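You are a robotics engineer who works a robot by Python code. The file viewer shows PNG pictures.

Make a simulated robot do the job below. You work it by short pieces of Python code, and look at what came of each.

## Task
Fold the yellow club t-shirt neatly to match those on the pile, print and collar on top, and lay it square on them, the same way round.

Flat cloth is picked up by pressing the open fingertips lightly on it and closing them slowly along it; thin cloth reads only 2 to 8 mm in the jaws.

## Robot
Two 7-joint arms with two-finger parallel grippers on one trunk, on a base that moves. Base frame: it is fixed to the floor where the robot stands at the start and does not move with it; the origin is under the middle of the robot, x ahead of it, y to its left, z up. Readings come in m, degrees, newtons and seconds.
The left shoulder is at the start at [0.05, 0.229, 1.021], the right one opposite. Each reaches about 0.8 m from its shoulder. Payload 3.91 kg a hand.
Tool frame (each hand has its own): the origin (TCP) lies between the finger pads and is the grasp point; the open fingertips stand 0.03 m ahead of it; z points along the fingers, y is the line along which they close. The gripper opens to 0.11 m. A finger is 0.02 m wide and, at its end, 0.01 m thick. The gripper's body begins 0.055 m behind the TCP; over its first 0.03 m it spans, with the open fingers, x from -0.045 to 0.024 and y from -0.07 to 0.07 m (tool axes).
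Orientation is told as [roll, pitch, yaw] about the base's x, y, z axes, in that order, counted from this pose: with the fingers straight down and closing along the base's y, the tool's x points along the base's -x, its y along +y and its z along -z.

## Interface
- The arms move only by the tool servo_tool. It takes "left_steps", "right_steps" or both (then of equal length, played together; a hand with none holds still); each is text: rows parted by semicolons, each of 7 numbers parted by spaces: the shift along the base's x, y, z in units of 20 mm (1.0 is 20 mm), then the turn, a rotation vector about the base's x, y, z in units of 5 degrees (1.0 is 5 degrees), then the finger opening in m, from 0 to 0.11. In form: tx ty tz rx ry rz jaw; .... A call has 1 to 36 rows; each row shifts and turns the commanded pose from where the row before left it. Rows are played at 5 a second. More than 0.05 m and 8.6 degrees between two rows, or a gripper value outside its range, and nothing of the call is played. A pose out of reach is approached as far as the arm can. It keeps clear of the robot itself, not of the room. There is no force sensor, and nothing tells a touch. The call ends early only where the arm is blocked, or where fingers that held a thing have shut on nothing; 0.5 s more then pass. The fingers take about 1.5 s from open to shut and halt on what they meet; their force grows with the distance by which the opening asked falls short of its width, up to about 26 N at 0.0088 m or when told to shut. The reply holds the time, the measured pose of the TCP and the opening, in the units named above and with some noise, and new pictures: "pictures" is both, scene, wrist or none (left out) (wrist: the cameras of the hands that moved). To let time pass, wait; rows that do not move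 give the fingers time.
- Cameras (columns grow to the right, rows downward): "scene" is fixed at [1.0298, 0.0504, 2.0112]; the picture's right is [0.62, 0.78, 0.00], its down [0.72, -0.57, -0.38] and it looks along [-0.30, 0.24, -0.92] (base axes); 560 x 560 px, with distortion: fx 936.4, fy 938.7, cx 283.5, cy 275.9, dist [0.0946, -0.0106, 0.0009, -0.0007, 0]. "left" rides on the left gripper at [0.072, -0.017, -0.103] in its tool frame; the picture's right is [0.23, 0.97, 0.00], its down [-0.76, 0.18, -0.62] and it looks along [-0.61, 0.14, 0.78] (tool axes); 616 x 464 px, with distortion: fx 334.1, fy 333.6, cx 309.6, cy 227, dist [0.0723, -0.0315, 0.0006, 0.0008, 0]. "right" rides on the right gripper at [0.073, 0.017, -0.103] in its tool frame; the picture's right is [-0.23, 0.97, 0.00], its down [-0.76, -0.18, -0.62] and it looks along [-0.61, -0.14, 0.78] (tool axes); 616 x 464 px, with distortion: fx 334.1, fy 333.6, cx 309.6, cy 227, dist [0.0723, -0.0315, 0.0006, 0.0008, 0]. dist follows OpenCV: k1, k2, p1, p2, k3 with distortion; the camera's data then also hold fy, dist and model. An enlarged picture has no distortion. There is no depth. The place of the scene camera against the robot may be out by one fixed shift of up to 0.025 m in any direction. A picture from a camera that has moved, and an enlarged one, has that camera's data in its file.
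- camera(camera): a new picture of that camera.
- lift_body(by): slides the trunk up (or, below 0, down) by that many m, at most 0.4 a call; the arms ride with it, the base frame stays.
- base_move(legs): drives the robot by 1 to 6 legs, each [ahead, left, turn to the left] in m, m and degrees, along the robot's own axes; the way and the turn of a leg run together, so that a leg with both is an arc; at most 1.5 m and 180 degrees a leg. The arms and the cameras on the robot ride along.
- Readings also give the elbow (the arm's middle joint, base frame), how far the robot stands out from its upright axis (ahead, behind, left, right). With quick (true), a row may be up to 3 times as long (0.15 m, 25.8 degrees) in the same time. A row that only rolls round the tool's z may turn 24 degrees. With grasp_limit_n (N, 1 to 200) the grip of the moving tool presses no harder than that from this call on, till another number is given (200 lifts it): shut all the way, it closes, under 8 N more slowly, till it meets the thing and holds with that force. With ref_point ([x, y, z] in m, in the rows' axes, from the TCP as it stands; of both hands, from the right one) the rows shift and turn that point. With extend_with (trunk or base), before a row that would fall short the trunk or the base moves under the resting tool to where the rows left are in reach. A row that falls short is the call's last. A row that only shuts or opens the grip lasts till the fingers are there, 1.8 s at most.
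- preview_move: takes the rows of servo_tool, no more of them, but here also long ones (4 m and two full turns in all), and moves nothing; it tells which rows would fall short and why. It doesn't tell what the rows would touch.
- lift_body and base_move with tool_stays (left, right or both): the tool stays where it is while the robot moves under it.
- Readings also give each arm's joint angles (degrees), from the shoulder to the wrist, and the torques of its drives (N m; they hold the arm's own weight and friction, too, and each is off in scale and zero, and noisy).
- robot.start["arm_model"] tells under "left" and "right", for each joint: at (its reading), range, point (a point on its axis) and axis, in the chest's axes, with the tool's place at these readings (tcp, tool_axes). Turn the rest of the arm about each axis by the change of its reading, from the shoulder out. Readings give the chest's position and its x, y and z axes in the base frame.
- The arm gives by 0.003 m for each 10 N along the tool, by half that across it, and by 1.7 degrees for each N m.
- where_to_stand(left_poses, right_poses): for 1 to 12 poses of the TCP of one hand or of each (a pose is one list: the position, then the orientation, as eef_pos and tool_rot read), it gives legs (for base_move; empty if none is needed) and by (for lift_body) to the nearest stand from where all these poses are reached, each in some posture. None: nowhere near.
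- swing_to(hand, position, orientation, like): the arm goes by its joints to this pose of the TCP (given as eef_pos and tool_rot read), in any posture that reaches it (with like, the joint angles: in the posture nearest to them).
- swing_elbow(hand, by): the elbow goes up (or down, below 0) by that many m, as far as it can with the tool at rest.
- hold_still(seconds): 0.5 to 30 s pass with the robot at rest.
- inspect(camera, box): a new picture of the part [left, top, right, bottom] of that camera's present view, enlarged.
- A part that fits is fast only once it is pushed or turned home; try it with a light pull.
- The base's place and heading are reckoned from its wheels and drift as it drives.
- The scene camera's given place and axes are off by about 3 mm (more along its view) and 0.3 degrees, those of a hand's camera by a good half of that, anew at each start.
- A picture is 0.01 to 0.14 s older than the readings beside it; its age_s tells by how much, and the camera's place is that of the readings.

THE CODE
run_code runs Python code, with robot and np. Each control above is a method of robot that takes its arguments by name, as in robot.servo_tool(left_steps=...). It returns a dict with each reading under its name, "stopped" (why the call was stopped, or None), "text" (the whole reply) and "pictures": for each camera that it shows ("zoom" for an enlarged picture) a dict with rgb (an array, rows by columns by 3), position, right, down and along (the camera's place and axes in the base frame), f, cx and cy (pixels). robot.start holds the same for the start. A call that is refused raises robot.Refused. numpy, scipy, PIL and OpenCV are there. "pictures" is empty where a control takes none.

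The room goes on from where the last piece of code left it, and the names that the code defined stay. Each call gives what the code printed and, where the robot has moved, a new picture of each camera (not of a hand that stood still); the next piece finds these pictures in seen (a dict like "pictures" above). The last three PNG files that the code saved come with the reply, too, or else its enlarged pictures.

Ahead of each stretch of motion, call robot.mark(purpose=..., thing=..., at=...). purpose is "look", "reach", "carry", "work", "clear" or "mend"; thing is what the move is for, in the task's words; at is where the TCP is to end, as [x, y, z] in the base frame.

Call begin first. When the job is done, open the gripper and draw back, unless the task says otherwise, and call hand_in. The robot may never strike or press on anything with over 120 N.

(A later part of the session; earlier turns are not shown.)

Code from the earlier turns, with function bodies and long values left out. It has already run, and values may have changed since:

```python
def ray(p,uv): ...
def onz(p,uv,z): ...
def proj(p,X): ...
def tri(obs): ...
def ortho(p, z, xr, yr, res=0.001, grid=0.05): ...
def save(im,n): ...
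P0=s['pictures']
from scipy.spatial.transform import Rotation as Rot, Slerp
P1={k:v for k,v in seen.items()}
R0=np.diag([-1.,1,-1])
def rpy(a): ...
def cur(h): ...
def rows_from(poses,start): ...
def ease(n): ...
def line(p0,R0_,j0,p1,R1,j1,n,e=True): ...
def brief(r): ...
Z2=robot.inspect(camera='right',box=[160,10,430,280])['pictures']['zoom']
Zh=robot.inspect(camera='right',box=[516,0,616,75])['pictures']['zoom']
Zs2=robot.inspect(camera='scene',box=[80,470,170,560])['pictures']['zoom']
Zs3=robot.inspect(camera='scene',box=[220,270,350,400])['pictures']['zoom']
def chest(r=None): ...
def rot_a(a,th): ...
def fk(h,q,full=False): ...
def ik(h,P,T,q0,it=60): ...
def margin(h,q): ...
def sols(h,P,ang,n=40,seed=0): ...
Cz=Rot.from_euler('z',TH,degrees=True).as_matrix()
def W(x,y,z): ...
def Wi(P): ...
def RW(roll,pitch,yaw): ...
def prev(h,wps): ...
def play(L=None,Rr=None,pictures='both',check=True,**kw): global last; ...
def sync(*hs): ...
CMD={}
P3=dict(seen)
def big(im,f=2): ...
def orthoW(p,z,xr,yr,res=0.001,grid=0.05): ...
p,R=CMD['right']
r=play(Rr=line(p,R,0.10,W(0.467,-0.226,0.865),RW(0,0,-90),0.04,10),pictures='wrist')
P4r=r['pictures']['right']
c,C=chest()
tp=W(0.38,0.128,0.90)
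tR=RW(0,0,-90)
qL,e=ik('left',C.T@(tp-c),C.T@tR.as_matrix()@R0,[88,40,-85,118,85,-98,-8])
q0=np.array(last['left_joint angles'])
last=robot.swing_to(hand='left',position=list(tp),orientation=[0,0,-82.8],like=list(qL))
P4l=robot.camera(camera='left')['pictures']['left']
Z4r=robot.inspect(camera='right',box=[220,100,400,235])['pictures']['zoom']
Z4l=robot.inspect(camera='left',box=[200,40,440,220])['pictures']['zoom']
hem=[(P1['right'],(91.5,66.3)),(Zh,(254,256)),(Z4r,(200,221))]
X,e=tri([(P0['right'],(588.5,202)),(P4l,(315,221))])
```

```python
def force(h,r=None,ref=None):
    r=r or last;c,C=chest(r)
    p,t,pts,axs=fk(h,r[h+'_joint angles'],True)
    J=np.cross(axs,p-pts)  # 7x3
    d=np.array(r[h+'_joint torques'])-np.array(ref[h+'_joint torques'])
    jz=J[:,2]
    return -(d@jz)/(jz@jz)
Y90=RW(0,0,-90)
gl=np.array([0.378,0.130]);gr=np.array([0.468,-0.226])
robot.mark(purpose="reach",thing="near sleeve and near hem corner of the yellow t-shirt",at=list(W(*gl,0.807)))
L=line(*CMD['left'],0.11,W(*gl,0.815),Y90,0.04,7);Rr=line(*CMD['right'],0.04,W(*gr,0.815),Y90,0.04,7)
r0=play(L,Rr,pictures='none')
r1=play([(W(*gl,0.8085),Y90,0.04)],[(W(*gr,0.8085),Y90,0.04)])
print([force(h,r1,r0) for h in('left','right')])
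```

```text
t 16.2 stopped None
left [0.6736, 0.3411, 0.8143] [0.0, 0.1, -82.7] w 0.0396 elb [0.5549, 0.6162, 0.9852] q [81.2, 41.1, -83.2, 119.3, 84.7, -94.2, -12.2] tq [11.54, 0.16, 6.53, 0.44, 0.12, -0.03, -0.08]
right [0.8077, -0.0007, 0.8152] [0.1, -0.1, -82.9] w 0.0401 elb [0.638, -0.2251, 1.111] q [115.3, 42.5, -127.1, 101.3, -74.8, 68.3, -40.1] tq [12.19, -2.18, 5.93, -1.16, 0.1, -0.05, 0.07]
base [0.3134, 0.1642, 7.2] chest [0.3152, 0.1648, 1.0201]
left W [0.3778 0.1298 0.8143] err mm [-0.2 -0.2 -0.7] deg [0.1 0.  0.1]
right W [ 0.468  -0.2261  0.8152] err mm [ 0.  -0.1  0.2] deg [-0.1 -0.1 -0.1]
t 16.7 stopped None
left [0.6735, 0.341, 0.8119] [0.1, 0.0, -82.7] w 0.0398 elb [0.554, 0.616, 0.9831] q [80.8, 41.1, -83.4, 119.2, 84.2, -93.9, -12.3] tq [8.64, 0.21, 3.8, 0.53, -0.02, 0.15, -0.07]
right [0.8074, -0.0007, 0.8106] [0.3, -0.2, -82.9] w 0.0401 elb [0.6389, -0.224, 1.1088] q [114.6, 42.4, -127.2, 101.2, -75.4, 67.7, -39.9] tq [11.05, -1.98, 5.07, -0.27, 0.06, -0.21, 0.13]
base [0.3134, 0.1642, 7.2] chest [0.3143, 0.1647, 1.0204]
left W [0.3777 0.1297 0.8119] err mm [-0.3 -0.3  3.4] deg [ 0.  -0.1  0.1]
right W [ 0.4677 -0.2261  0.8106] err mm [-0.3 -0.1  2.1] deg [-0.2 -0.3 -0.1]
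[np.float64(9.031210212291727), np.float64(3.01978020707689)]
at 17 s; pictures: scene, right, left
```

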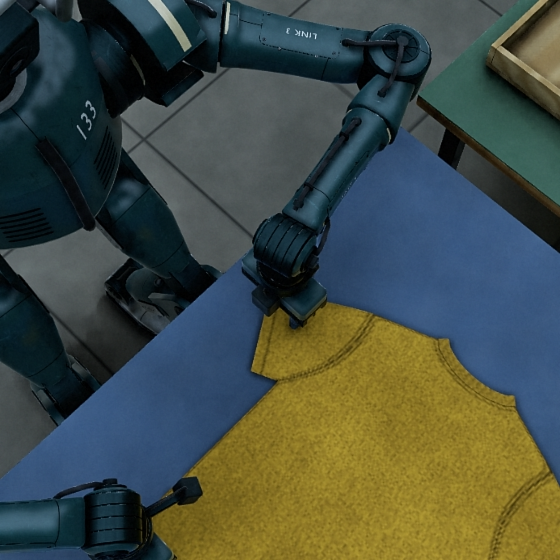

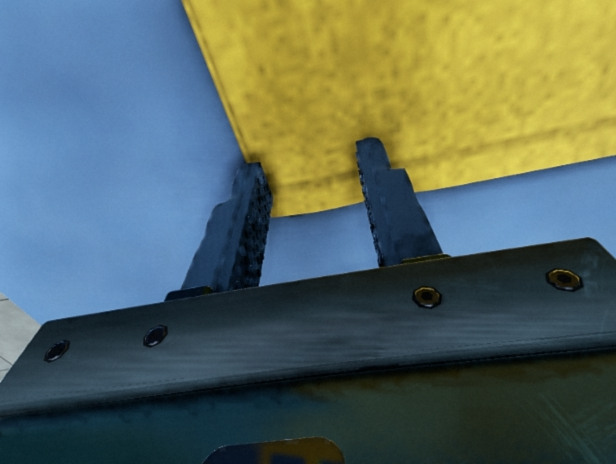

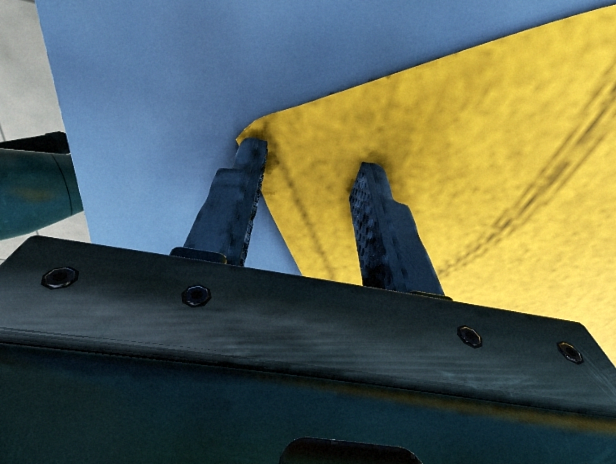

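```python
def pinch(g,z,R,j0,dirv,steps=None):
    js=list(np.arange(j0-0.005,0.0119,-0.005))+[0.0,0.0]
    out=[]
    for k,j in enumerate(js):
        jj=max(j,0.006)
        out.append((W(g[0]+dirv[0]*(j0-jj)/2,g[1]+dirv[1]*(j0-jj)/2,z),R,j))
    return out
robot.mark(purpose="work",thing="pinch the near side of the yellow t-shirt",at=list(W(gl[0]+0.017,gl[1],0.809)))
r=play(pinch(gl,0.8095,Y90,0.04,(1,0)),pinch(gr,0.8085,Y90,0.04,(1,0)))
```

```text
t 18.8 stopped None
left [0.6901, 0.343, 0.8119] [0.1, 0.0, -82.7] w 0.0034 elb [0.5582, 0.612, 0.983] q [81.0, 40.2, -83.1, 115.6, 84.1, -93.9, -15.0] tq [10.03, 1.09, 4.66, -0.33, -0.24, 0.04, -0.04]
right [0.8242, 0.001, 0.811] [-0.1, -0.1, -82.8] w 0.0059 elb [0.646, -0.2163, 1.106] q [113.1, 40.6, -126.2, 96.5, -73.9, 68.6, -42.8] tq [10.59, -2.28, 5.04, -1.22, -0.09, -0.32, 0.07]
base [0.3134, 0.1642, 7.2] chest [0.3143, 0.1646, 1.0201]
left W [0.3945 0.1296 0.8119] err mm [-0.5 -0.4  2.4] deg [ 0.  -0.1  0.1]
right W [ 0.4846 -0.2265  0.811 ] err mm [-0.4 -0.5  2.5] deg [-0.1  0.1 -0. ]
at 19 s; pictures: scene, right, left
```

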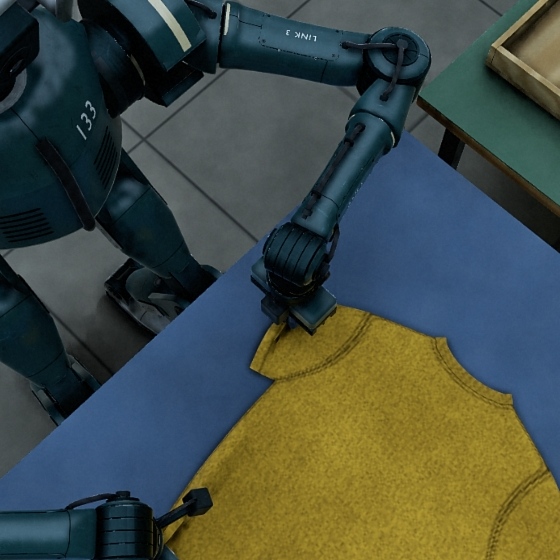

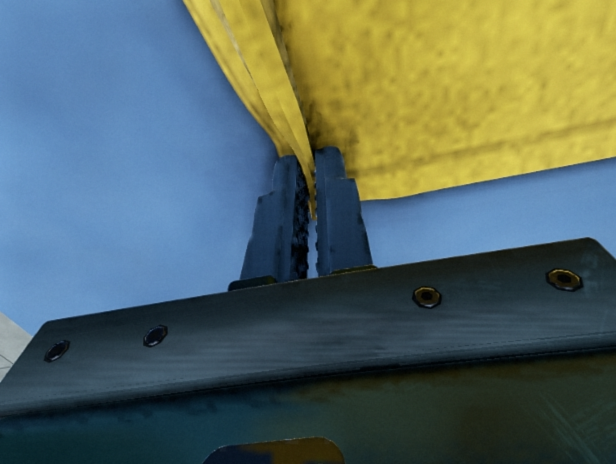

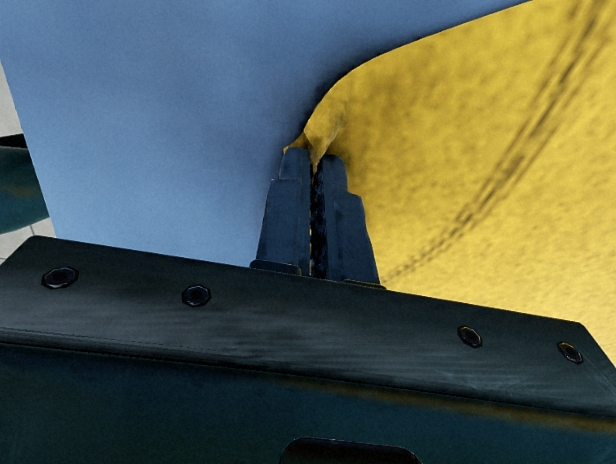

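```python
def path(h,wps,n,j=None,e=True):
    # wps: list of (W-position, Rot); smooth spline from the commanded pose
    from scipy.interpolate import PchipInterpolator
    from scipy.spatial.transform import RotationSpline
    Ps=np.array([CMD[h][0]]+[W(*w[0]) for w in wps]);Rs=Rot.concatenate([CMD[h][1]]+[w[1] for w in wps])
    t=np.linspace(0,1,len(Ps)) if len(wps[0])<3 else np.r_[0,[w[2] for w in wps]]
    f=PchipInterpolator(t,Ps);sl=Slerp(t,Rs)
    ts=np.clip(ease(n) if e else np.arange(1,n+1)/n,0,1)
    js=np.zeros(n) if j is None else (np.full(n,j) if np.isscalar(j) else np.interp(ts,t,j))
    return [(f(x),sl(x),float(jj)) for x,jj in zip(ts,js)]
robot.mark(purpose="work",thing="draw the yellow t-shirt nearer by its near side",at=list(W(0.24,0.13,0.855)))
L=path('left',[((0.385,0.13,0.828),Y90,0.15),((0.32,0.13,0.845),Y90,0.55),((0.24,0.13,0.855),Y90,1)],14)
Rr=path('right',[((0.475,-0.2265,0.825),Y90,0.15),((0.41,-0.2265,0.835),Y90,0.55),((0.328,-0.2265,0.84),Y90,1)],14)
r=play(L,Rr)
save(orthoW(r['pictures']['scene'],0.781,(0.15,0.8),(-0.35,0.4)),'a.png')
```

```text
NOT PLAYED: left hand would fall short: row 13, 14 (row 13: joint 4 at its end (1 is at the shoulder); short by 0.005 m and 0.0 degrees; the last pose is in reach with the trunk moved by -0.05 m; with extend_with the robot looks for a place from which the rows are in reach)
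Traceback (most recent call last):
  File "code21", line 16, in <module>
    save(orthoW(r['pictures']['scene'],0.781,(0.15,0.8),(-0.35,0.4)),'a.png')
                ~^^^^^^^^^^^^
TypeError: 'NoneType' object is not subscriptable
at 19 s; pictures: scene
```

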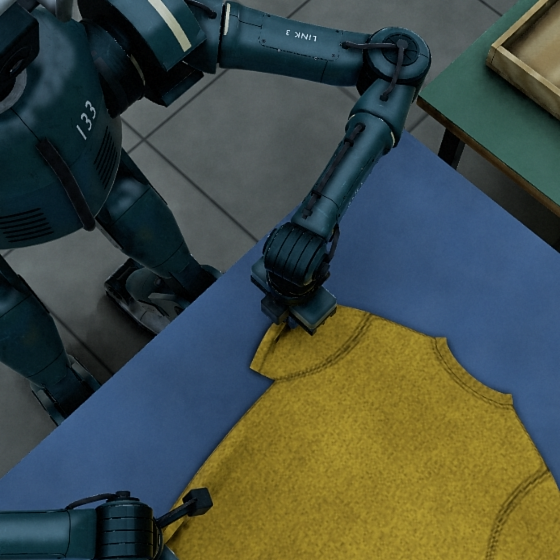

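```python
L=path('left',[((0.385,0.13,0.828),Y90,0.15),((0.32,0.13,0.845),RW(0,3,0)*rpy([0,0,-90]),0.55),((0.24,0.13,0.855),RW(0,8,0)*rpy([0,0,-90]),1)],14)
def TY(pitch,yaw=-90,roll=0): return RW(roll,pitch,0)*rpy([0,0,yaw])
Rr=path('right',[((0.475,-0.2265,0.825),Y90,0.15),((0.41,-0.2265,0.835),Y90,0.55),((0.328,-0.2265,0.84),Y90,1)],14)
r=play(L,Rr)
save(orthoW(r['pictures']['scene'],0.781,(0.15,0.8),(-0.35,0.4)),'a.png')
```

```text
t 22.2 stopped None
left [0.5368, 0.3239, 0.8554] [-8.1, 0.0, -82.6] w 0.0034 elb [0.548, 0.6239, 1.0] q [84.0, 43.1, -78.2, 141.4, 101.4, -97.0, 9.4] tq [8.67, 0.78, 4.7, -0.43, 0.36, -0.08, -0.07]
right [0.6686, -0.0186, 0.8399] [-0.2, 0.0, -82.8] w 0.0032 elb [0.575, -0.2949, 1.1019] q [122.2, 59.8, -123.8, 133.4, -81.8, 75.7, -22.2] tq [7.77, -3.44, 5.62, -0.53, 0.15, -0.06, 0.0]
base [0.3134, 0.1642, 7.2] chest [0.3152, 0.1646, 1.0203]
left W [0.24   0.1298 0.8554] err mm [-0.  -0.2  0.4] deg [-0.   0.1  0.2]
right W [ 0.3278 -0.2265  0.8399] err mm [-0.2  0.  -0.1] deg [-0.   0.2 -0. ]
at 22 s; pictures: scene, right, left, a.png
```

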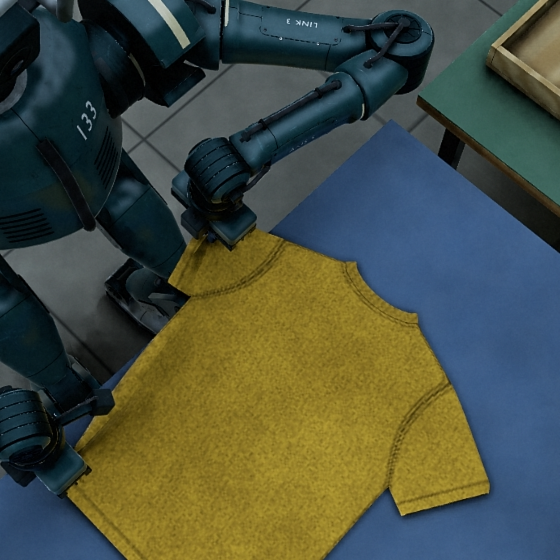

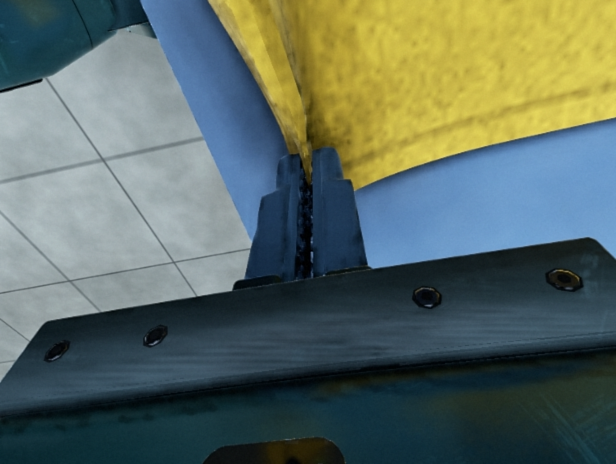

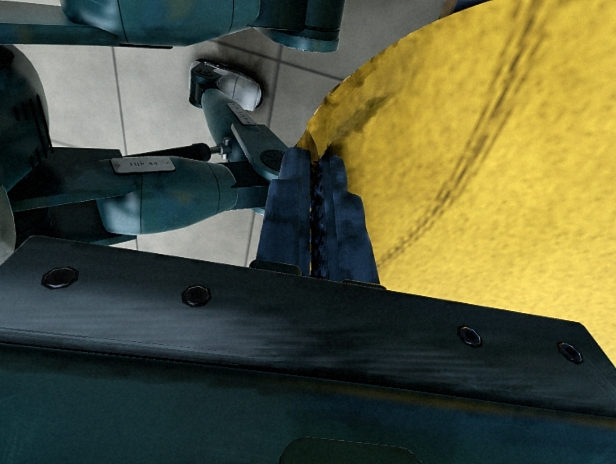

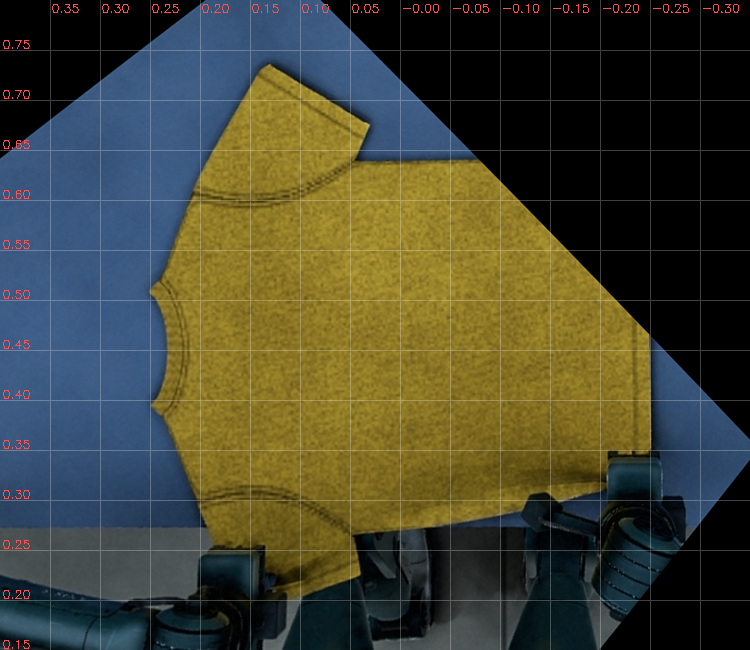

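```python
def tipwp(x,y,z,pitch,t,yaw=-90):
    R=TY(pitch,yaw);zax=(Cz.T@R.as_matrix()@R0)[:,2]
    return (tuple(np.array([x,y,z])-0.03*zax),R,t)
robot.mark(purpose="work",thing="fold the near side of the yellow t-shirt",at=list(W(0.495,0.13,0.83)))
L=path('left',[tipwp(0.275,0.13,0.868,12,0.2),tipwp(0.335,0.13,0.895,18,0.42),tipwp(0.40,0.13,0.885,27,0.63),tipwp(0.448,0.13,0.845,35,0.83),tipwp(0.474,0.13,0.807,40,1)],18)
Rr=path('right',[tipwp(0.336,-0.2265,0.821,6,0.2),tipwp(0.353,-0.2265,0.829,15,0.42),tipwp(0.372,-0.2265,0.826,26,0.63),tipwp(0.384,-0.2265,0.815,35,0.83),tipwp(0.390,-0.2265,0.805,40,1)],18)
r=play(L,Rr)
if r: save(orthoW(r['pictures']['scene'],0.785,(0.15,0.8),(-0.35,0.4)),'a.png')
```

```text
t 26.5 stopped None
left [0.7881, 0.3552, 0.8303] [-40.0, 0.3, -82.9] w 0.0032 elb [0.6349, 0.4842, 1.0191] q [90.8, 12.4, -103.3, 46.9, 122.3, -114.3, -53.2] tq [16.82, 0.0, 4.17, -0.92, 0.28, -0.45, 0.03]
right [0.7492, -0.0091, 0.8279] [-40.0, 0.0, -83.1] w 0.0032 elb [0.6681, -0.1911, 1.0761] q [104.8, 35.9, -122.0, 83.0, -48.9, 100.2, -51.4] tq [13.26, -1.75, 5.81, -1.02, 0.62, 0.56, 0.06]
base [0.3134, 0.1642, 7.2] chest [0.3153, 0.1647, 1.0194]
left W [0.4932 0.1294 0.8303] err mm [-0.1 -0.6  0.3] deg [ 0.3  0.  -0.1]
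right W [ 0.409  -0.2271  0.8279] err mm [-0.3 -0.6 -0.1] deg [-0.   0.  -0.3]
at 27 s; pictures: scene, right, left, a.png
```

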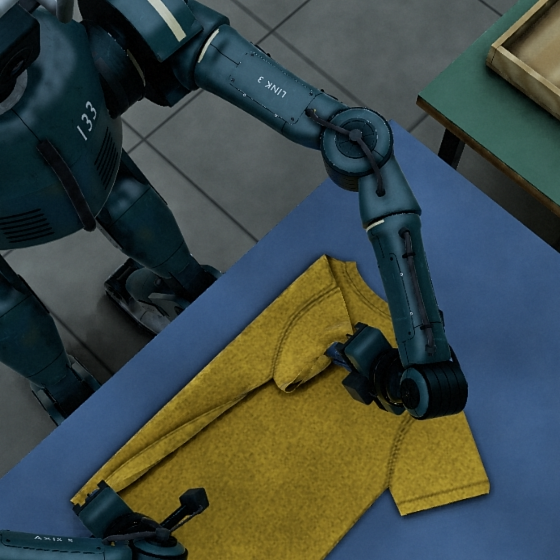

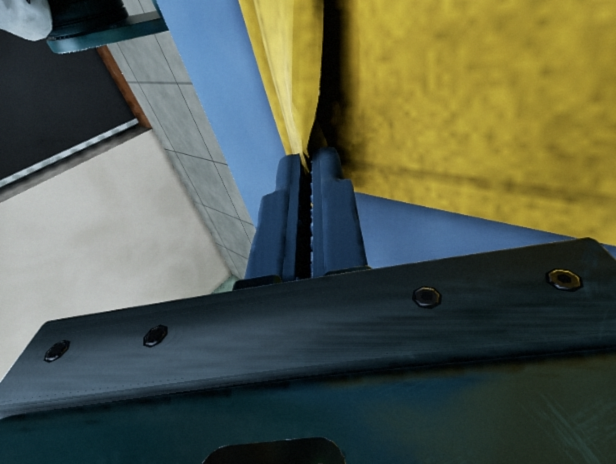

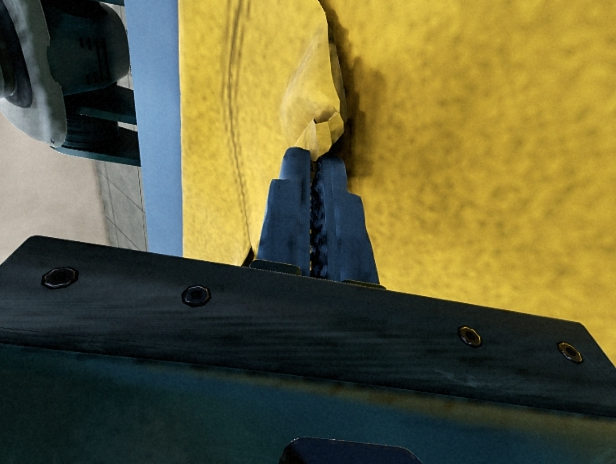

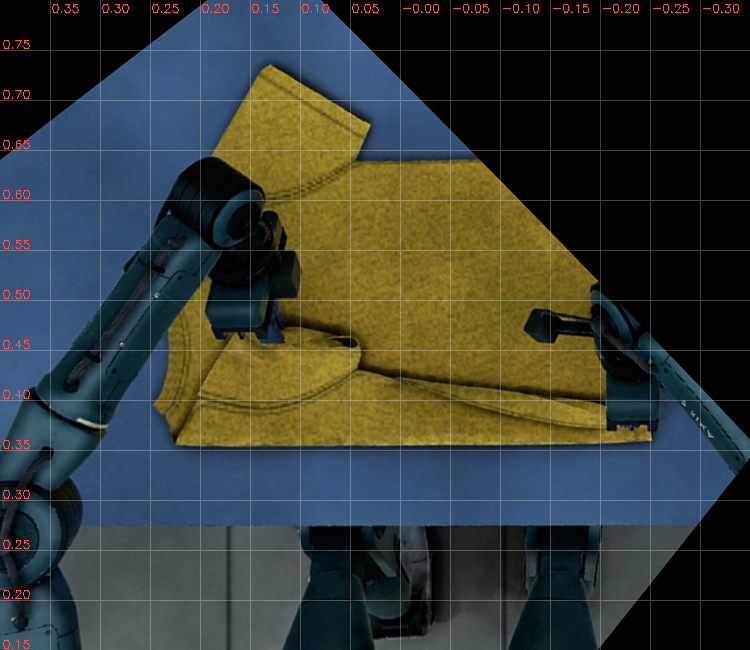

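```python
a=robot.inspect(camera='scene',box=[240,280,380,420])['pictures']['zoom']
b=robot.inspect(camera='scene',box=[60,390,220,550])['pictures']['zoom']
save(np.hstack([a['rgb'],b['rgb']]),'a.png')
```

```text
at 28 s; pictures: a.png
```

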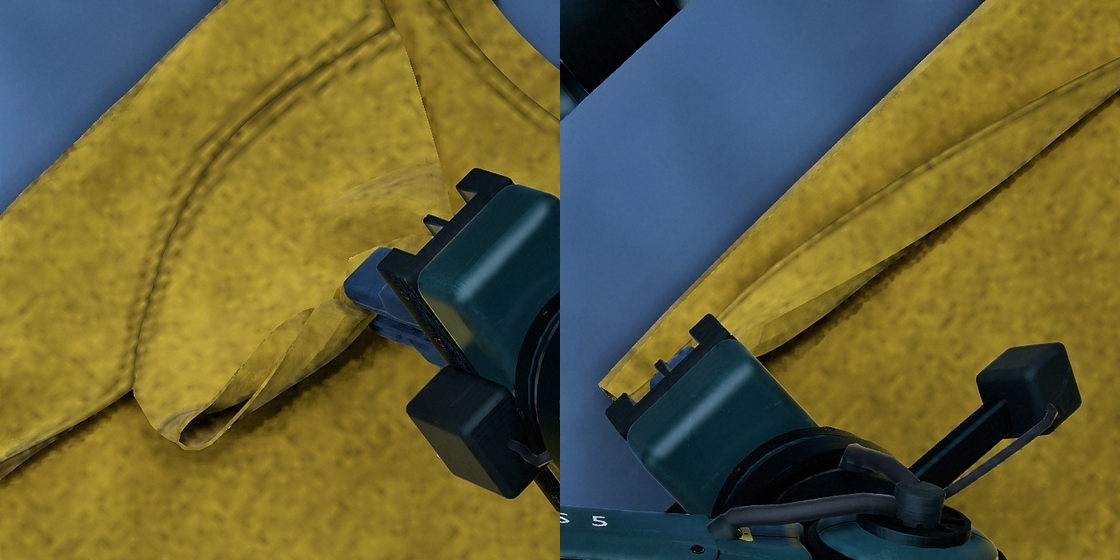

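```python
robot.mark(purpose="work",thing="let go and stroke the near flap flat",at=list(W(0.545,0.13,0.87)))
def sweep(x0,y,sg,yaw=-90):
    return [tipwp(x0+sg*0.002,y,0.800,sg*33,0.14,yaw),tipwp(x0+sg*0.008,y,0.797,sg*25,0.28,yaw),tipwp(x0+sg*0.035,y,0.794,sg*12,0.55,yaw),tipwp(x0+sg*0.06,y,0.797,sg*5,0.78,yaw),tipwp(x0+sg*0.075,y,0.84,0,1,yaw)]
js=[0.0,0.02,0.022,0.022,0.022,0.03]
L=path('left',sweep(0.474,0.13,1),14,j=js,e=False);Rr=path('right',sweep(0.390,-0.2265,1),14,j=js,e=False)
def fixj(X,js): return [(p,R,j) for (p,R,_),j in zip(X,js)]
jj=[0.014,0.02]+[0.02]*9+[0.024,0.028,0.032]
r=play(fixj(L,jj),fixj(Rr,jj))
if r: save(orthoW(r['pictures']['scene'],0.785,(0.15,0.8),(-0.35,0.4)),'a.png')
```

```text
t 31.4 stopped None
left [0.8436, 0.363, 0.8698] [-0.3, -0.2, -82.7] w 0.0324 elb [0.605, 0.5439, 1.0789] q [102.2, 24.5, -103.0, 74.1, 103.2, -85.7, -42.1] tq [15.57, -0.25, 6.23, -1.26, -0.02, -0.01, 0.01]
right [0.8047, -0.0016, 0.8704] [0.0, -0.2, -82.9] w 0.0326 elb [0.6259, -0.235, 1.124] q [118.6, 44.7, -121.2, 101.5, -72.1, 76.8, -40.8] tq [11.16, -1.92, 6.62, -1.45, 0.21, -0.16, 0.03]
base [0.3134, 0.1642, 7.2] chest [0.3151, 0.1646, 1.0214]
left W [0.5492 0.1302 0.8698] err mm [ 0.2  0.2 -0.2] deg [-0.2  0.3  0.1]
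right W [ 0.465  -0.2267  0.8704] err mm [-0.  -0.2  0.4] deg [-0.2 -0.  -0.1]
at 31 s; pictures: scene, right, left, a.png
```

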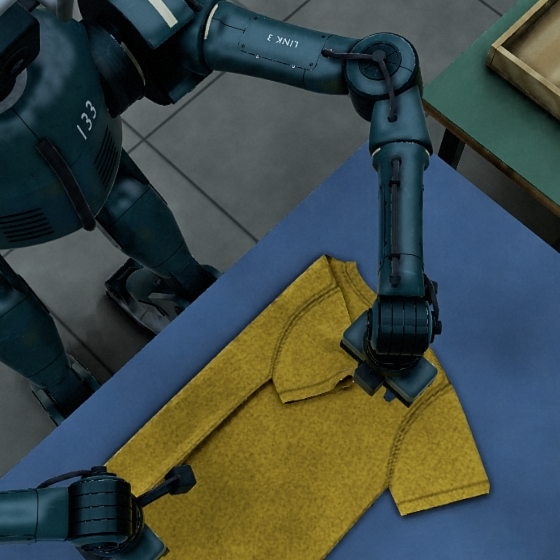

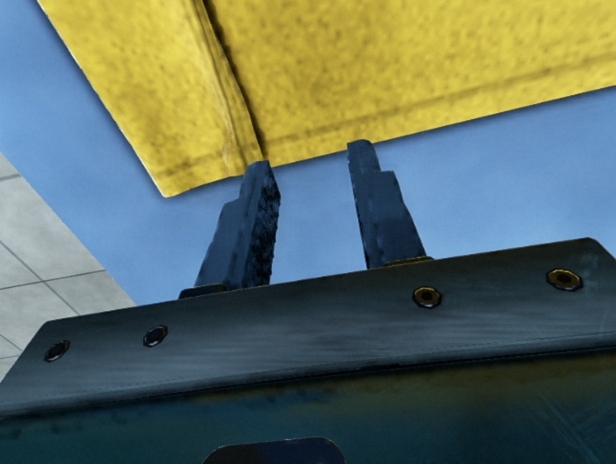

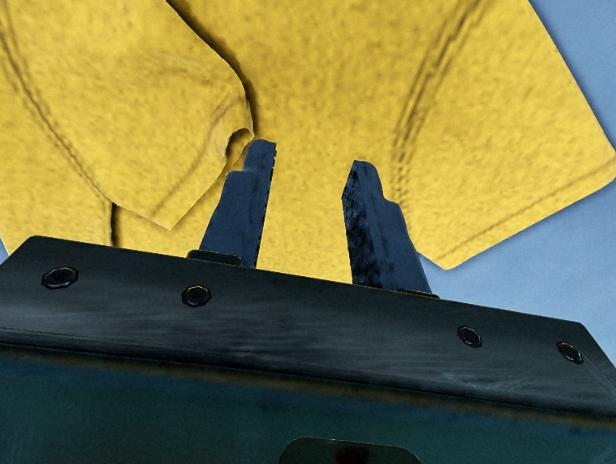

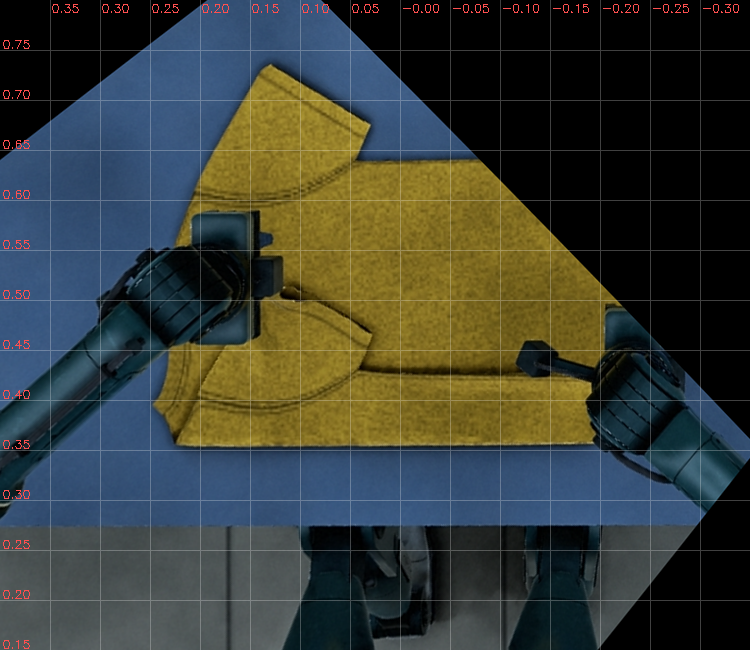

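```python
for y in (-0.12,-0.08,0.0):
  for x in (0.225,0.25):
    print(x,y,prev('right',[(W(0.35,y+0.1,0.85),Y90),(W(x,y,0.85),Y90)]+[(W(x,y,z),Y90) for z in (0.8,0.76,0.72,0.68,0.64,0.60)])[:140])
Pl=seen['left'];Pr=seen['right']
save(np.hstack([orthoW(Pl,0.783,(0.33,0.78),(-0.05,0.22),0.0005),orthoW(Pr,0.783,(0.33,0.78),(-0.35,-0.12),0.0005)]),'a.png')
```

```text
0.225 -0.12 right hand would fall short: row 2, 3, 4, 5, 8 (row 2: joint 4 at its end (1 is at the shoulder); short by 0.02 m and 0.0 degrees; no clear 
0.25 -0.12 every row is in reach
0.225 -0.08 right hand would fall short: row 8 (row 8: the arm would meet the robot's body; short by 0.004 m and 0.0 degrees; no clear posture reaches t
0.25 -0.08 every row is in reach
0.225 0.0 right hand would fall short: row 8 (row 8: the arm would meet the robot's body; short by 0.004 m and 0.0 degrees; no clear posture reaches t
0.25 0.0 every row is in reach
at 31 s; pictures: scene, a.png
```

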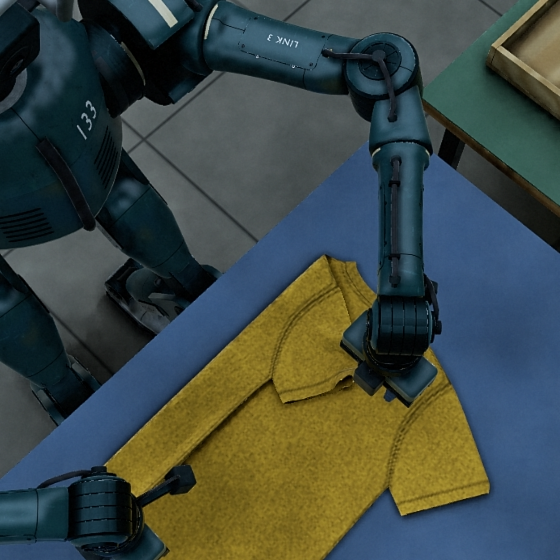

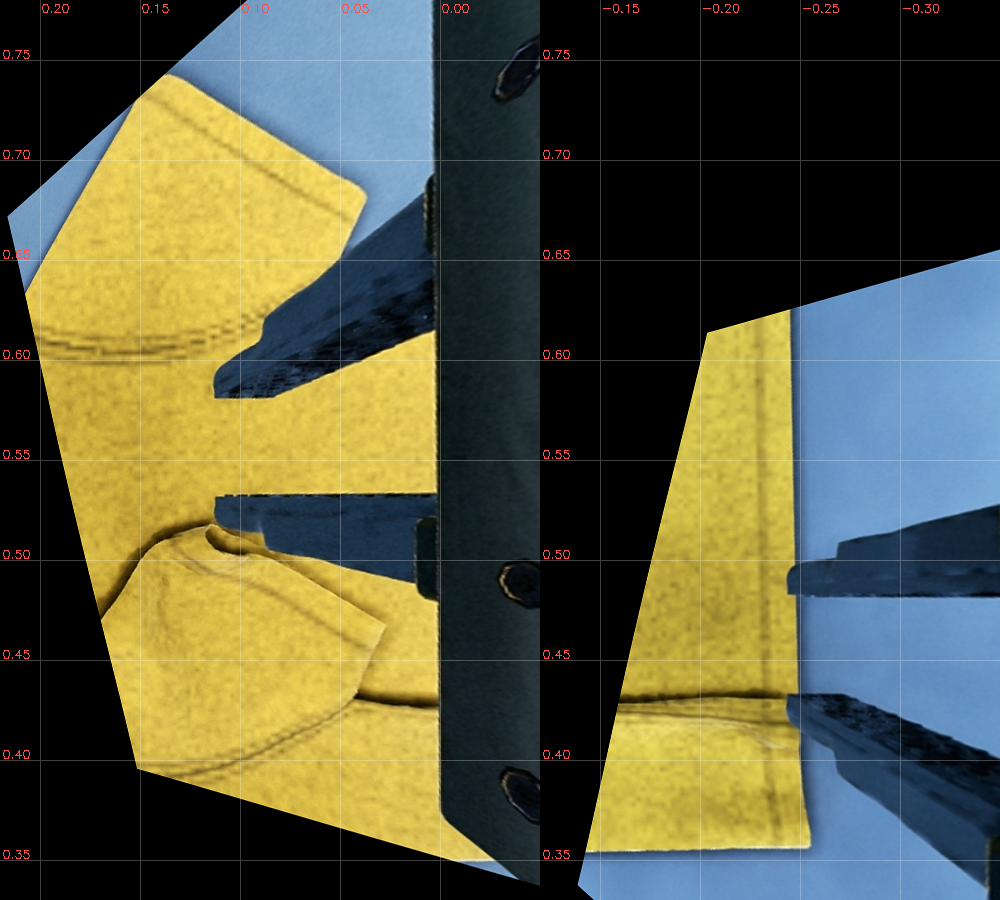

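```python
gl=np.array([0.706,0.130]);gr=np.array([0.616,-0.225])
robot.mark(purpose="reach",thing="far sleeve and far hem corner of the yellow t-shirt",at=list(W(*gl,0.81)))
last=robot.base_move(legs=[[0.075,0,0]]);brief(last);sync()
print(Wi(last['chest position']))
L=line(*CMD['left'],0.032,W(*gl,0.845),Y90,0.04,6);Rr=line(*CMD['right'],0.032,W(*gr,0.845),Y90,0.04,6)
r=play(L,Rr)
if r:
    Pl=r['pictures']['left'];Pr=r['pictures']['right']
    save(np.hstack([orthoW(Pl,0.782,(0.5,0.8),(0.0,0.22),0.0005),orthoW(Pr,0.782,(0.5,0.8),(-0.33,-0.12),0.0005)]),'a.png')
```

```text
t 32.6 stopped None
left [0.9151, 0.3725, 0.8696] [0.0, 0.2, -82.7] w 0.0324 elb [0.676, 0.5532, 1.0791] q [102.3, 24.5, -103.2, 74.5, 102.9, -85.5, -41.8] tq [15.68, -0.08, 6.41, -1.13, -0.01, 0.07, -0.04]
right [0.8769, 0.0081, 0.8698] [-0.1, -0.2, -82.8] w 0.0326 elb [0.699, -0.225, 1.1231] q [118.6, 44.7, -121.2, 101.5, -72.1, 76.8, -40.8] tq [12.35, -1.72, 6.35, -0.91, 0.12, -0.15, 0.08]
base [0.3839, 0.1729, 7.0] chest [0.3871, 0.1737, 1.0214]
[ 7.26218691e-02 -4.05128239e-04  1.02140000e+00]
t 34.3 stopped None
left [0.9993, 0.3831, 0.8451] [-0.2, 0.1, -82.7] w 0.0394 elb [0.712, 0.4678, 1.0429] q [94.7, 7.6, -101.2, 35.7, 101.4, -87.9, -62.6] tq [16.97, -0.74, 3.62, -0.83, -0.08, 0.12, -0.07]
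right [0.9537, 0.0191, 0.8451] [0.0, 0.1, -82.7] w 0.0394 elb [0.7359, -0.1779, 1.1] q [109.4, 35.2, -118.9, 80.2, -70.9, 76.2, -51.4] tq [14.65, -1.11, 6.25, -1.27, 0.0, -0.2, 0.1]
base [0.3842, 0.173, 7.0] chest [0.3872, 0.1738, 1.0214]
left W [0.7062 0.1306 0.8451] err mm [0.2 0.6 0.1] deg [0.1 0.2 0.1]
right W [ 0.6154 -0.2248  0.8451] err mm [-0.6  0.2  0.1] deg [0.1 0.  0.1]
at 34 s; pictures: scene, right, left, a.png
```

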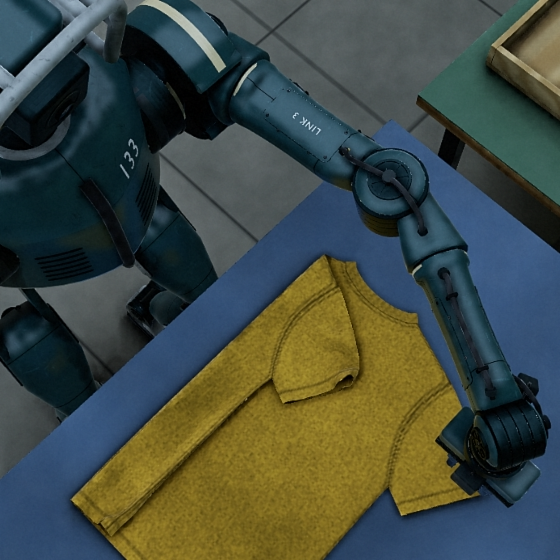

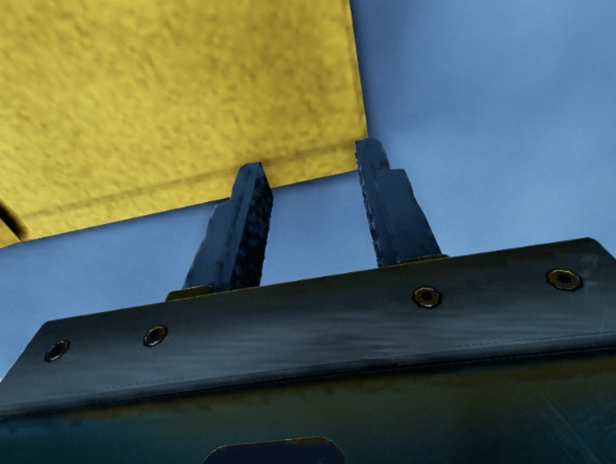

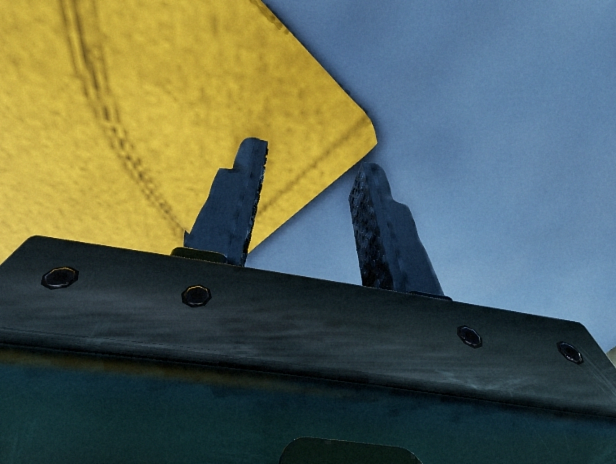

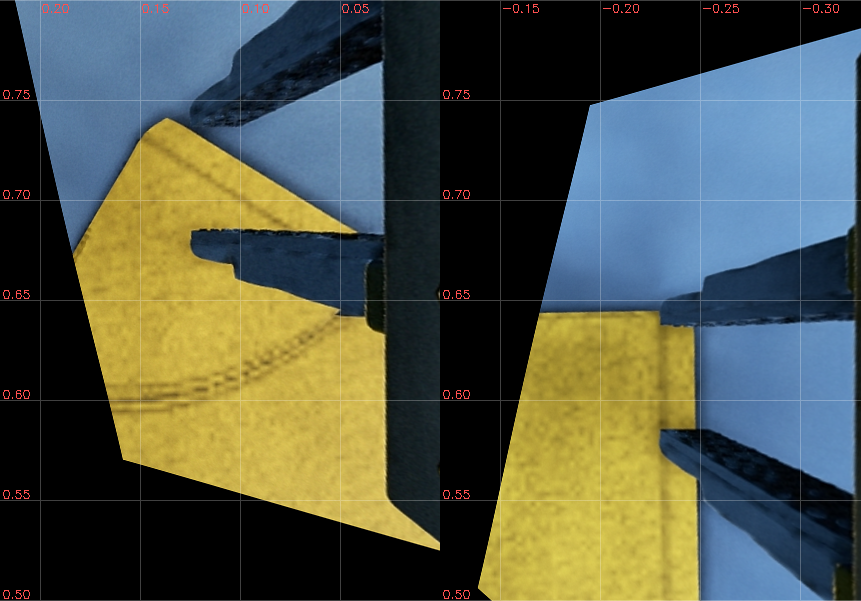

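```python
gl=np.array([0.707,0.131]);gr=np.array([0.618,-0.226])
L=line(*CMD['left'],0.04,W(*gl,0.809),Y90,0.04,4);Rr=line(*CMD['right'],0.04,W(*gr,0.8085),Y90,0.04,4)
r=play(L,Rr,pictures='none')
el=cur('left')[0][2]-0.809;er=cur('right')[0][2]-0.8085
if el>0.0012 and er>0.0012:
    robot.mark(purpose="work",thing="pinch the far side of the yellow t-shirt",at=list(W(gl[0]-0.017,gl[1],0.809)))
    r=play(pinch(gl,0.809+el-0.0025,Y90,0.04,(-1,0)),pinch(gr,0.8085+er-0.0025,Y90,0.04,(-1,0)))
```

```text
t 35.6 stopped None
left [1.0001, 0.3831, 0.8137] [0.1, 0.0, -82.7] w 0.0394 elb [0.7128, 0.467, 1.0259] q [91.5, 7.5, -101.0, 35.3, 99.6, -84.9, -62.7] tq [13.31, -0.09, 2.19, -0.48, 0.0, 0.04, 0.01]
right [0.9559, 0.0185, 0.8112] [0.2, 0.0, -82.8] w 0.0394 elb [0.7419, -0.1743, 1.087] q [106.5, 34.3, -121.2, 79.3, -71.8, 71.9, -51.6] tq [12.71, -1.72, 5.47, -0.87, 0.23, -0.35, 0.04]
base [0.3843, 0.1729, 7.0] chest [0.3865, 0.1739, 1.0215]
left W [0.707  0.1305 0.8137] err mm [ 0.  -0.5  4.7] deg [ 0.  -0.1  0.1]
right W [ 0.6175 -0.2257  0.8112] err mm [-0.5  0.3  2.7] deg [ 0.  -0.2 -0. ]
t 37.1 stopped None
left [0.9834, 0.3816, 0.8138] [0.3, -0.3, -82.9] w 0.004 elb [0.7059, 0.4939, 1.0359] q [93.7, 12.6, -103.9, 46.8, 101.8, -82.7, -57.2] tq [14.36, 0.18, 3.46, -1.27, -0.03, -0.18, -0.02]
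right [0.94, 0.0173, 0.8109] [0.2, -0.2, -82.7] w 0.0061 elb [0.7361, -0.1841, 1.0912] q [108.0, 36.3, -121.8, 84.5, -72.9, 71.4, -48.7] tq [12.12, -0.67, 4.85, -0.67, 0.19, 0.08, 0.1]
base [0.3843, 0.173, 7.0] chest [0.3868, 0.1737, 1.0205]
left W [0.6903 0.1311 0.8138] err mm [0.3 0.1 2.6] deg [-0.3 -0.3 -0.1]
right W [ 0.6016 -0.2249  0.8109] err mm [0.6 1.1 2.2] deg [-0.2 -0.2  0.1]
at 37 s; pictures: scene, right, left
```

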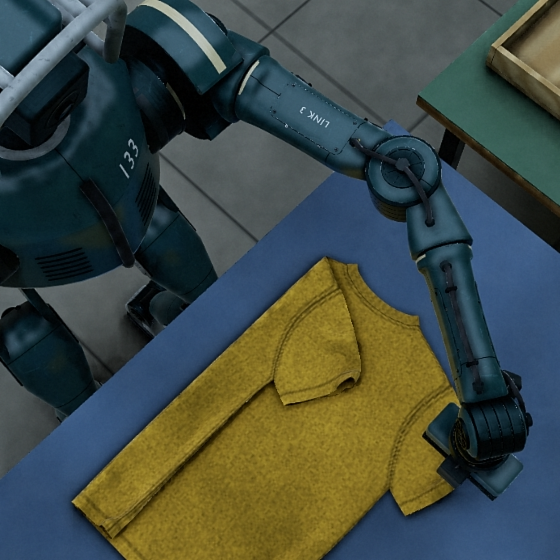

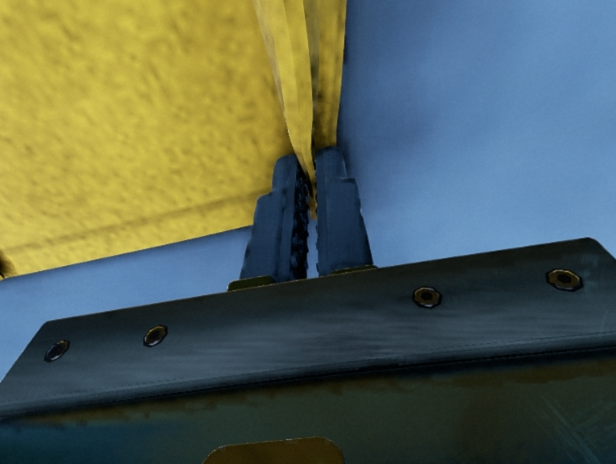

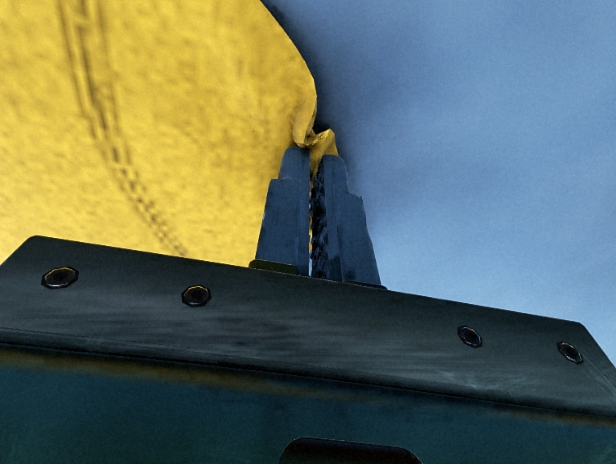

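```python
robot.mark(purpose="work",thing="fold the far side of the yellow t-shirt",at=list(W(0.417,0.131,0.84)))
L=path('left',[tipwp(0.682,0.131,0.815,-1,0.12),tipwp(0.645,0.131,0.865,-5,0.3),tipwp(0.58,0.131,0.895,-10,0.49),tipwp(0.51,0.131,0.888,-15,0.67),tipwp(0.456,0.131,0.85,-19,0.85),tipwp(0.429,0.131,0.812,-20,1)],19)
Rr=path('right',[tipwp(0.598,-0.226,0.797,-1,0.12),tipwp(0.583,-0.226,0.818,-7,0.3),tipwp(0.56,-0.226,0.829,-15,0.49),tipwp(0.538,-0.226,0.826,-24,0.67),tipwp(0.524,-0.226,0.815,-31,0.85),tipwp(0.517,-0.226,0.805,-35,1)],19)
r=play(L,Rr)
if r: save(orthoW(r['pictures']['scene'],0.785,(0.25,0.7),(-0.35,0.35),0.0006),'a.png')
```

```text
t 41.4 stopped None
left [0.7141, 0.3479, 0.8404] [20.0, 0.0, -82.9] w 0.0038 elb [0.6128, 0.629, 1.0951] q [109.2, 42.0, -109.8, 139.1, 73.9, -77.2, 8.9] tq [9.81, -1.53, 5.24, -0.56, -0.24, 0.08, -0.01]
right [0.839, 0.0043, 0.8301] [34.8, 0.1, -82.7] w 0.0034 elb [0.656, -0.2871, 1.075] q [112.4, 60.7, -123.3, 135.1, -128.3, 65.4, -5.1] tq [9.33, -2.04, 5.76, 0.12, -0.39, -0.16, 0.01]
base [0.3843, 0.173, 7.0] chest [0.3872, 0.1738, 1.0218]
left W [0.4189 0.1314 0.8404] err mm [0.1 0.4 0.2] deg [ 0.   0.  -0.1]
right W [ 0.4997 -0.2251  0.8301] err mm [-0.1  0.9  0.5] deg [0.1 0.2 0.1]
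at 42 s; pictures: scene, right, left, a.png
```

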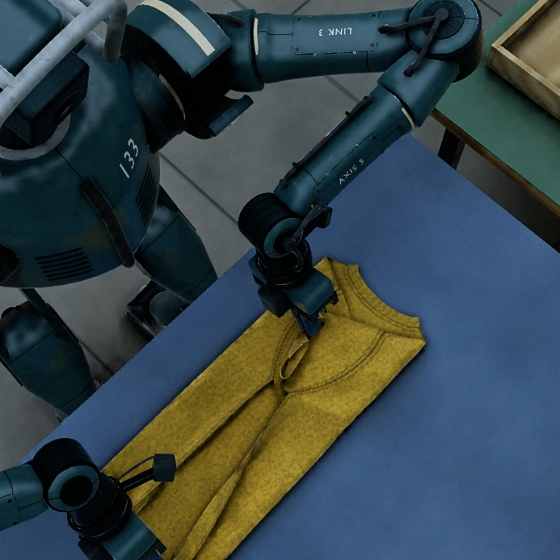

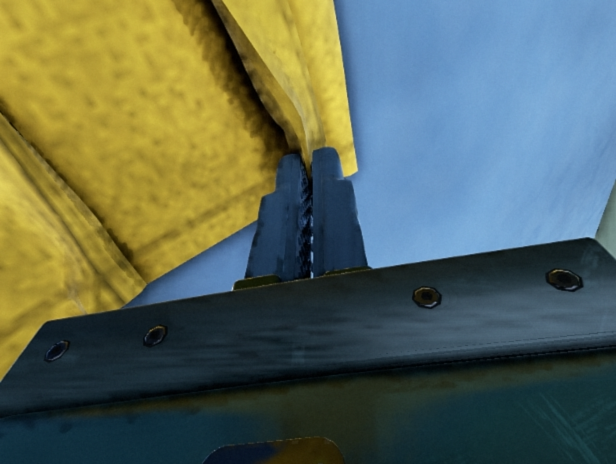

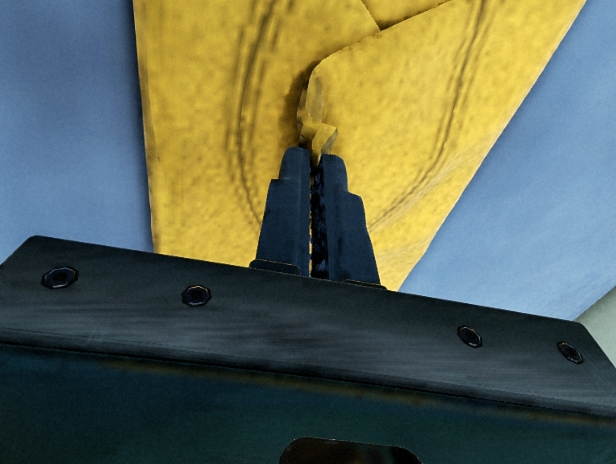

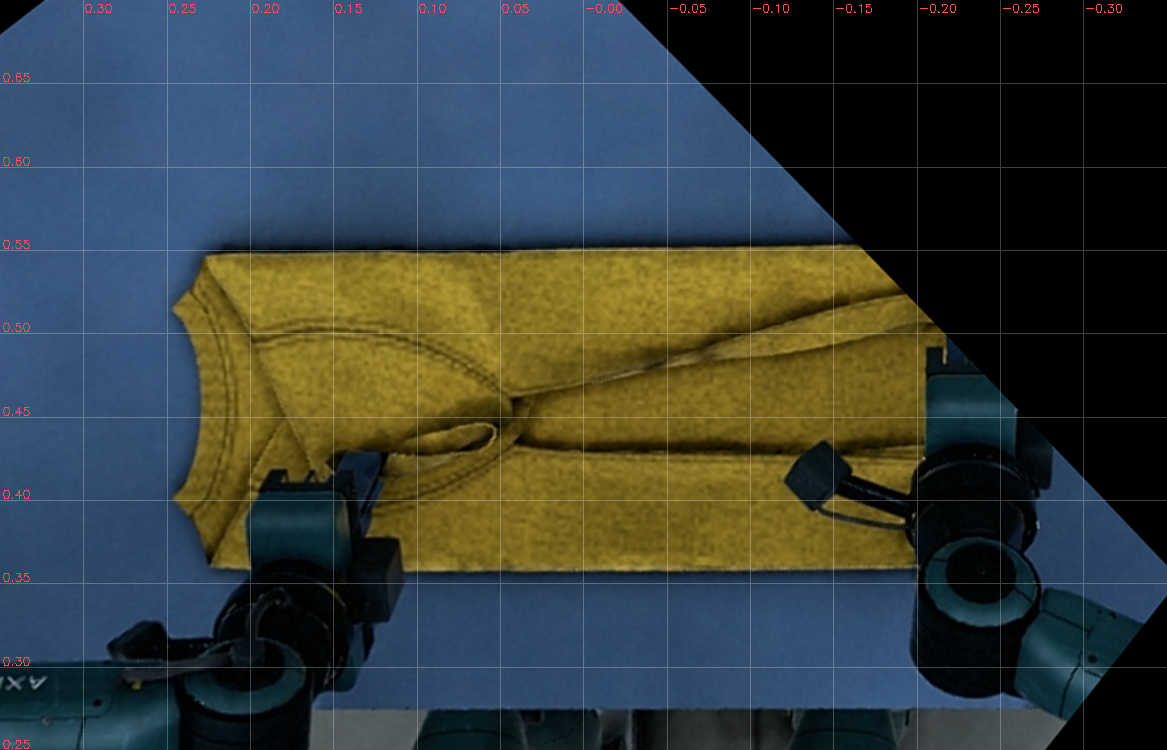

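```python
robot.mark(purpose="work",thing="let go and stroke the far flap flat",at=list(W(0.36,0.131,0.875)))
def sweep2(x0,y,p0,dz):
    return [tipwp(x0,y,0.802+dz,p0,2/16),tipwp(x0-0.001,y,0.800+dz,p0*0.85,4/16),tipwp(x0-0.008,y,0.797+dz,p0*0.62,6/16),tipwp(x0-0.035,y,0.794+dz,p0*0.3,9.5/16),tipwp(x0-0.062,y,0.797+dz*0.6,p0*0.12,13/16),tipwp(x0-0.075,y,0.845,0,1)]
jj=[0,0,0.014,0.02]+[0.02]*9+[0.024,0.028,0.032]
L=path('left',sweep2(0.438,0.131,-20,0.005),16,e=False);Rr=path('right',sweep2(0.520,-0.226,-35,0),16,e=False)
r=play(fixj(L,jj),fixj(Rr,jj))
if r: save(orthoW(r['pictures']['scene'],0.785,(0.25,0.7),(-0.35,0.35),0.0006),'a.png')
```

```text
t 45.4 stopped None
left [0.6588, 0.3409, 0.875] [0.2, 0.0, -82.7] w 0.0319 elb [0.6029, 0.6332, 1.107] q [112.0, 43.6, -101.9, 136.7, 103.3, -81.1, 0.4] tq [8.68, -1.53, 4.66, -1.56, 0.11, -0.04, -0.03]
right [0.7843, -0.0029, 0.875] [0.1, 0.1, -82.8] w 0.0319 elb [0.66, -0.274, 1.1069] q [120.3, 56.9, -116.2, 123.6, -76.8, 80.9, -28.0] tq [9.53, -3.07, 5.9, -1.07, 0.1, -0.06, 0.04]
base [0.3843, 0.173, 7.0] chest [0.3873, 0.1739, 1.0217]
left W [0.3631 0.1314 0.875 ] err mm [0.1 0.4 0. ] deg [ 0.  -0.2  0.1]
right W [ 0.4446 -0.2254  0.875 ] err mm [-0.4  0.6 -0. ] deg [ 0.1 -0.1 -0. ]
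at 45 s; pictures: scene, right, left, a.png
```

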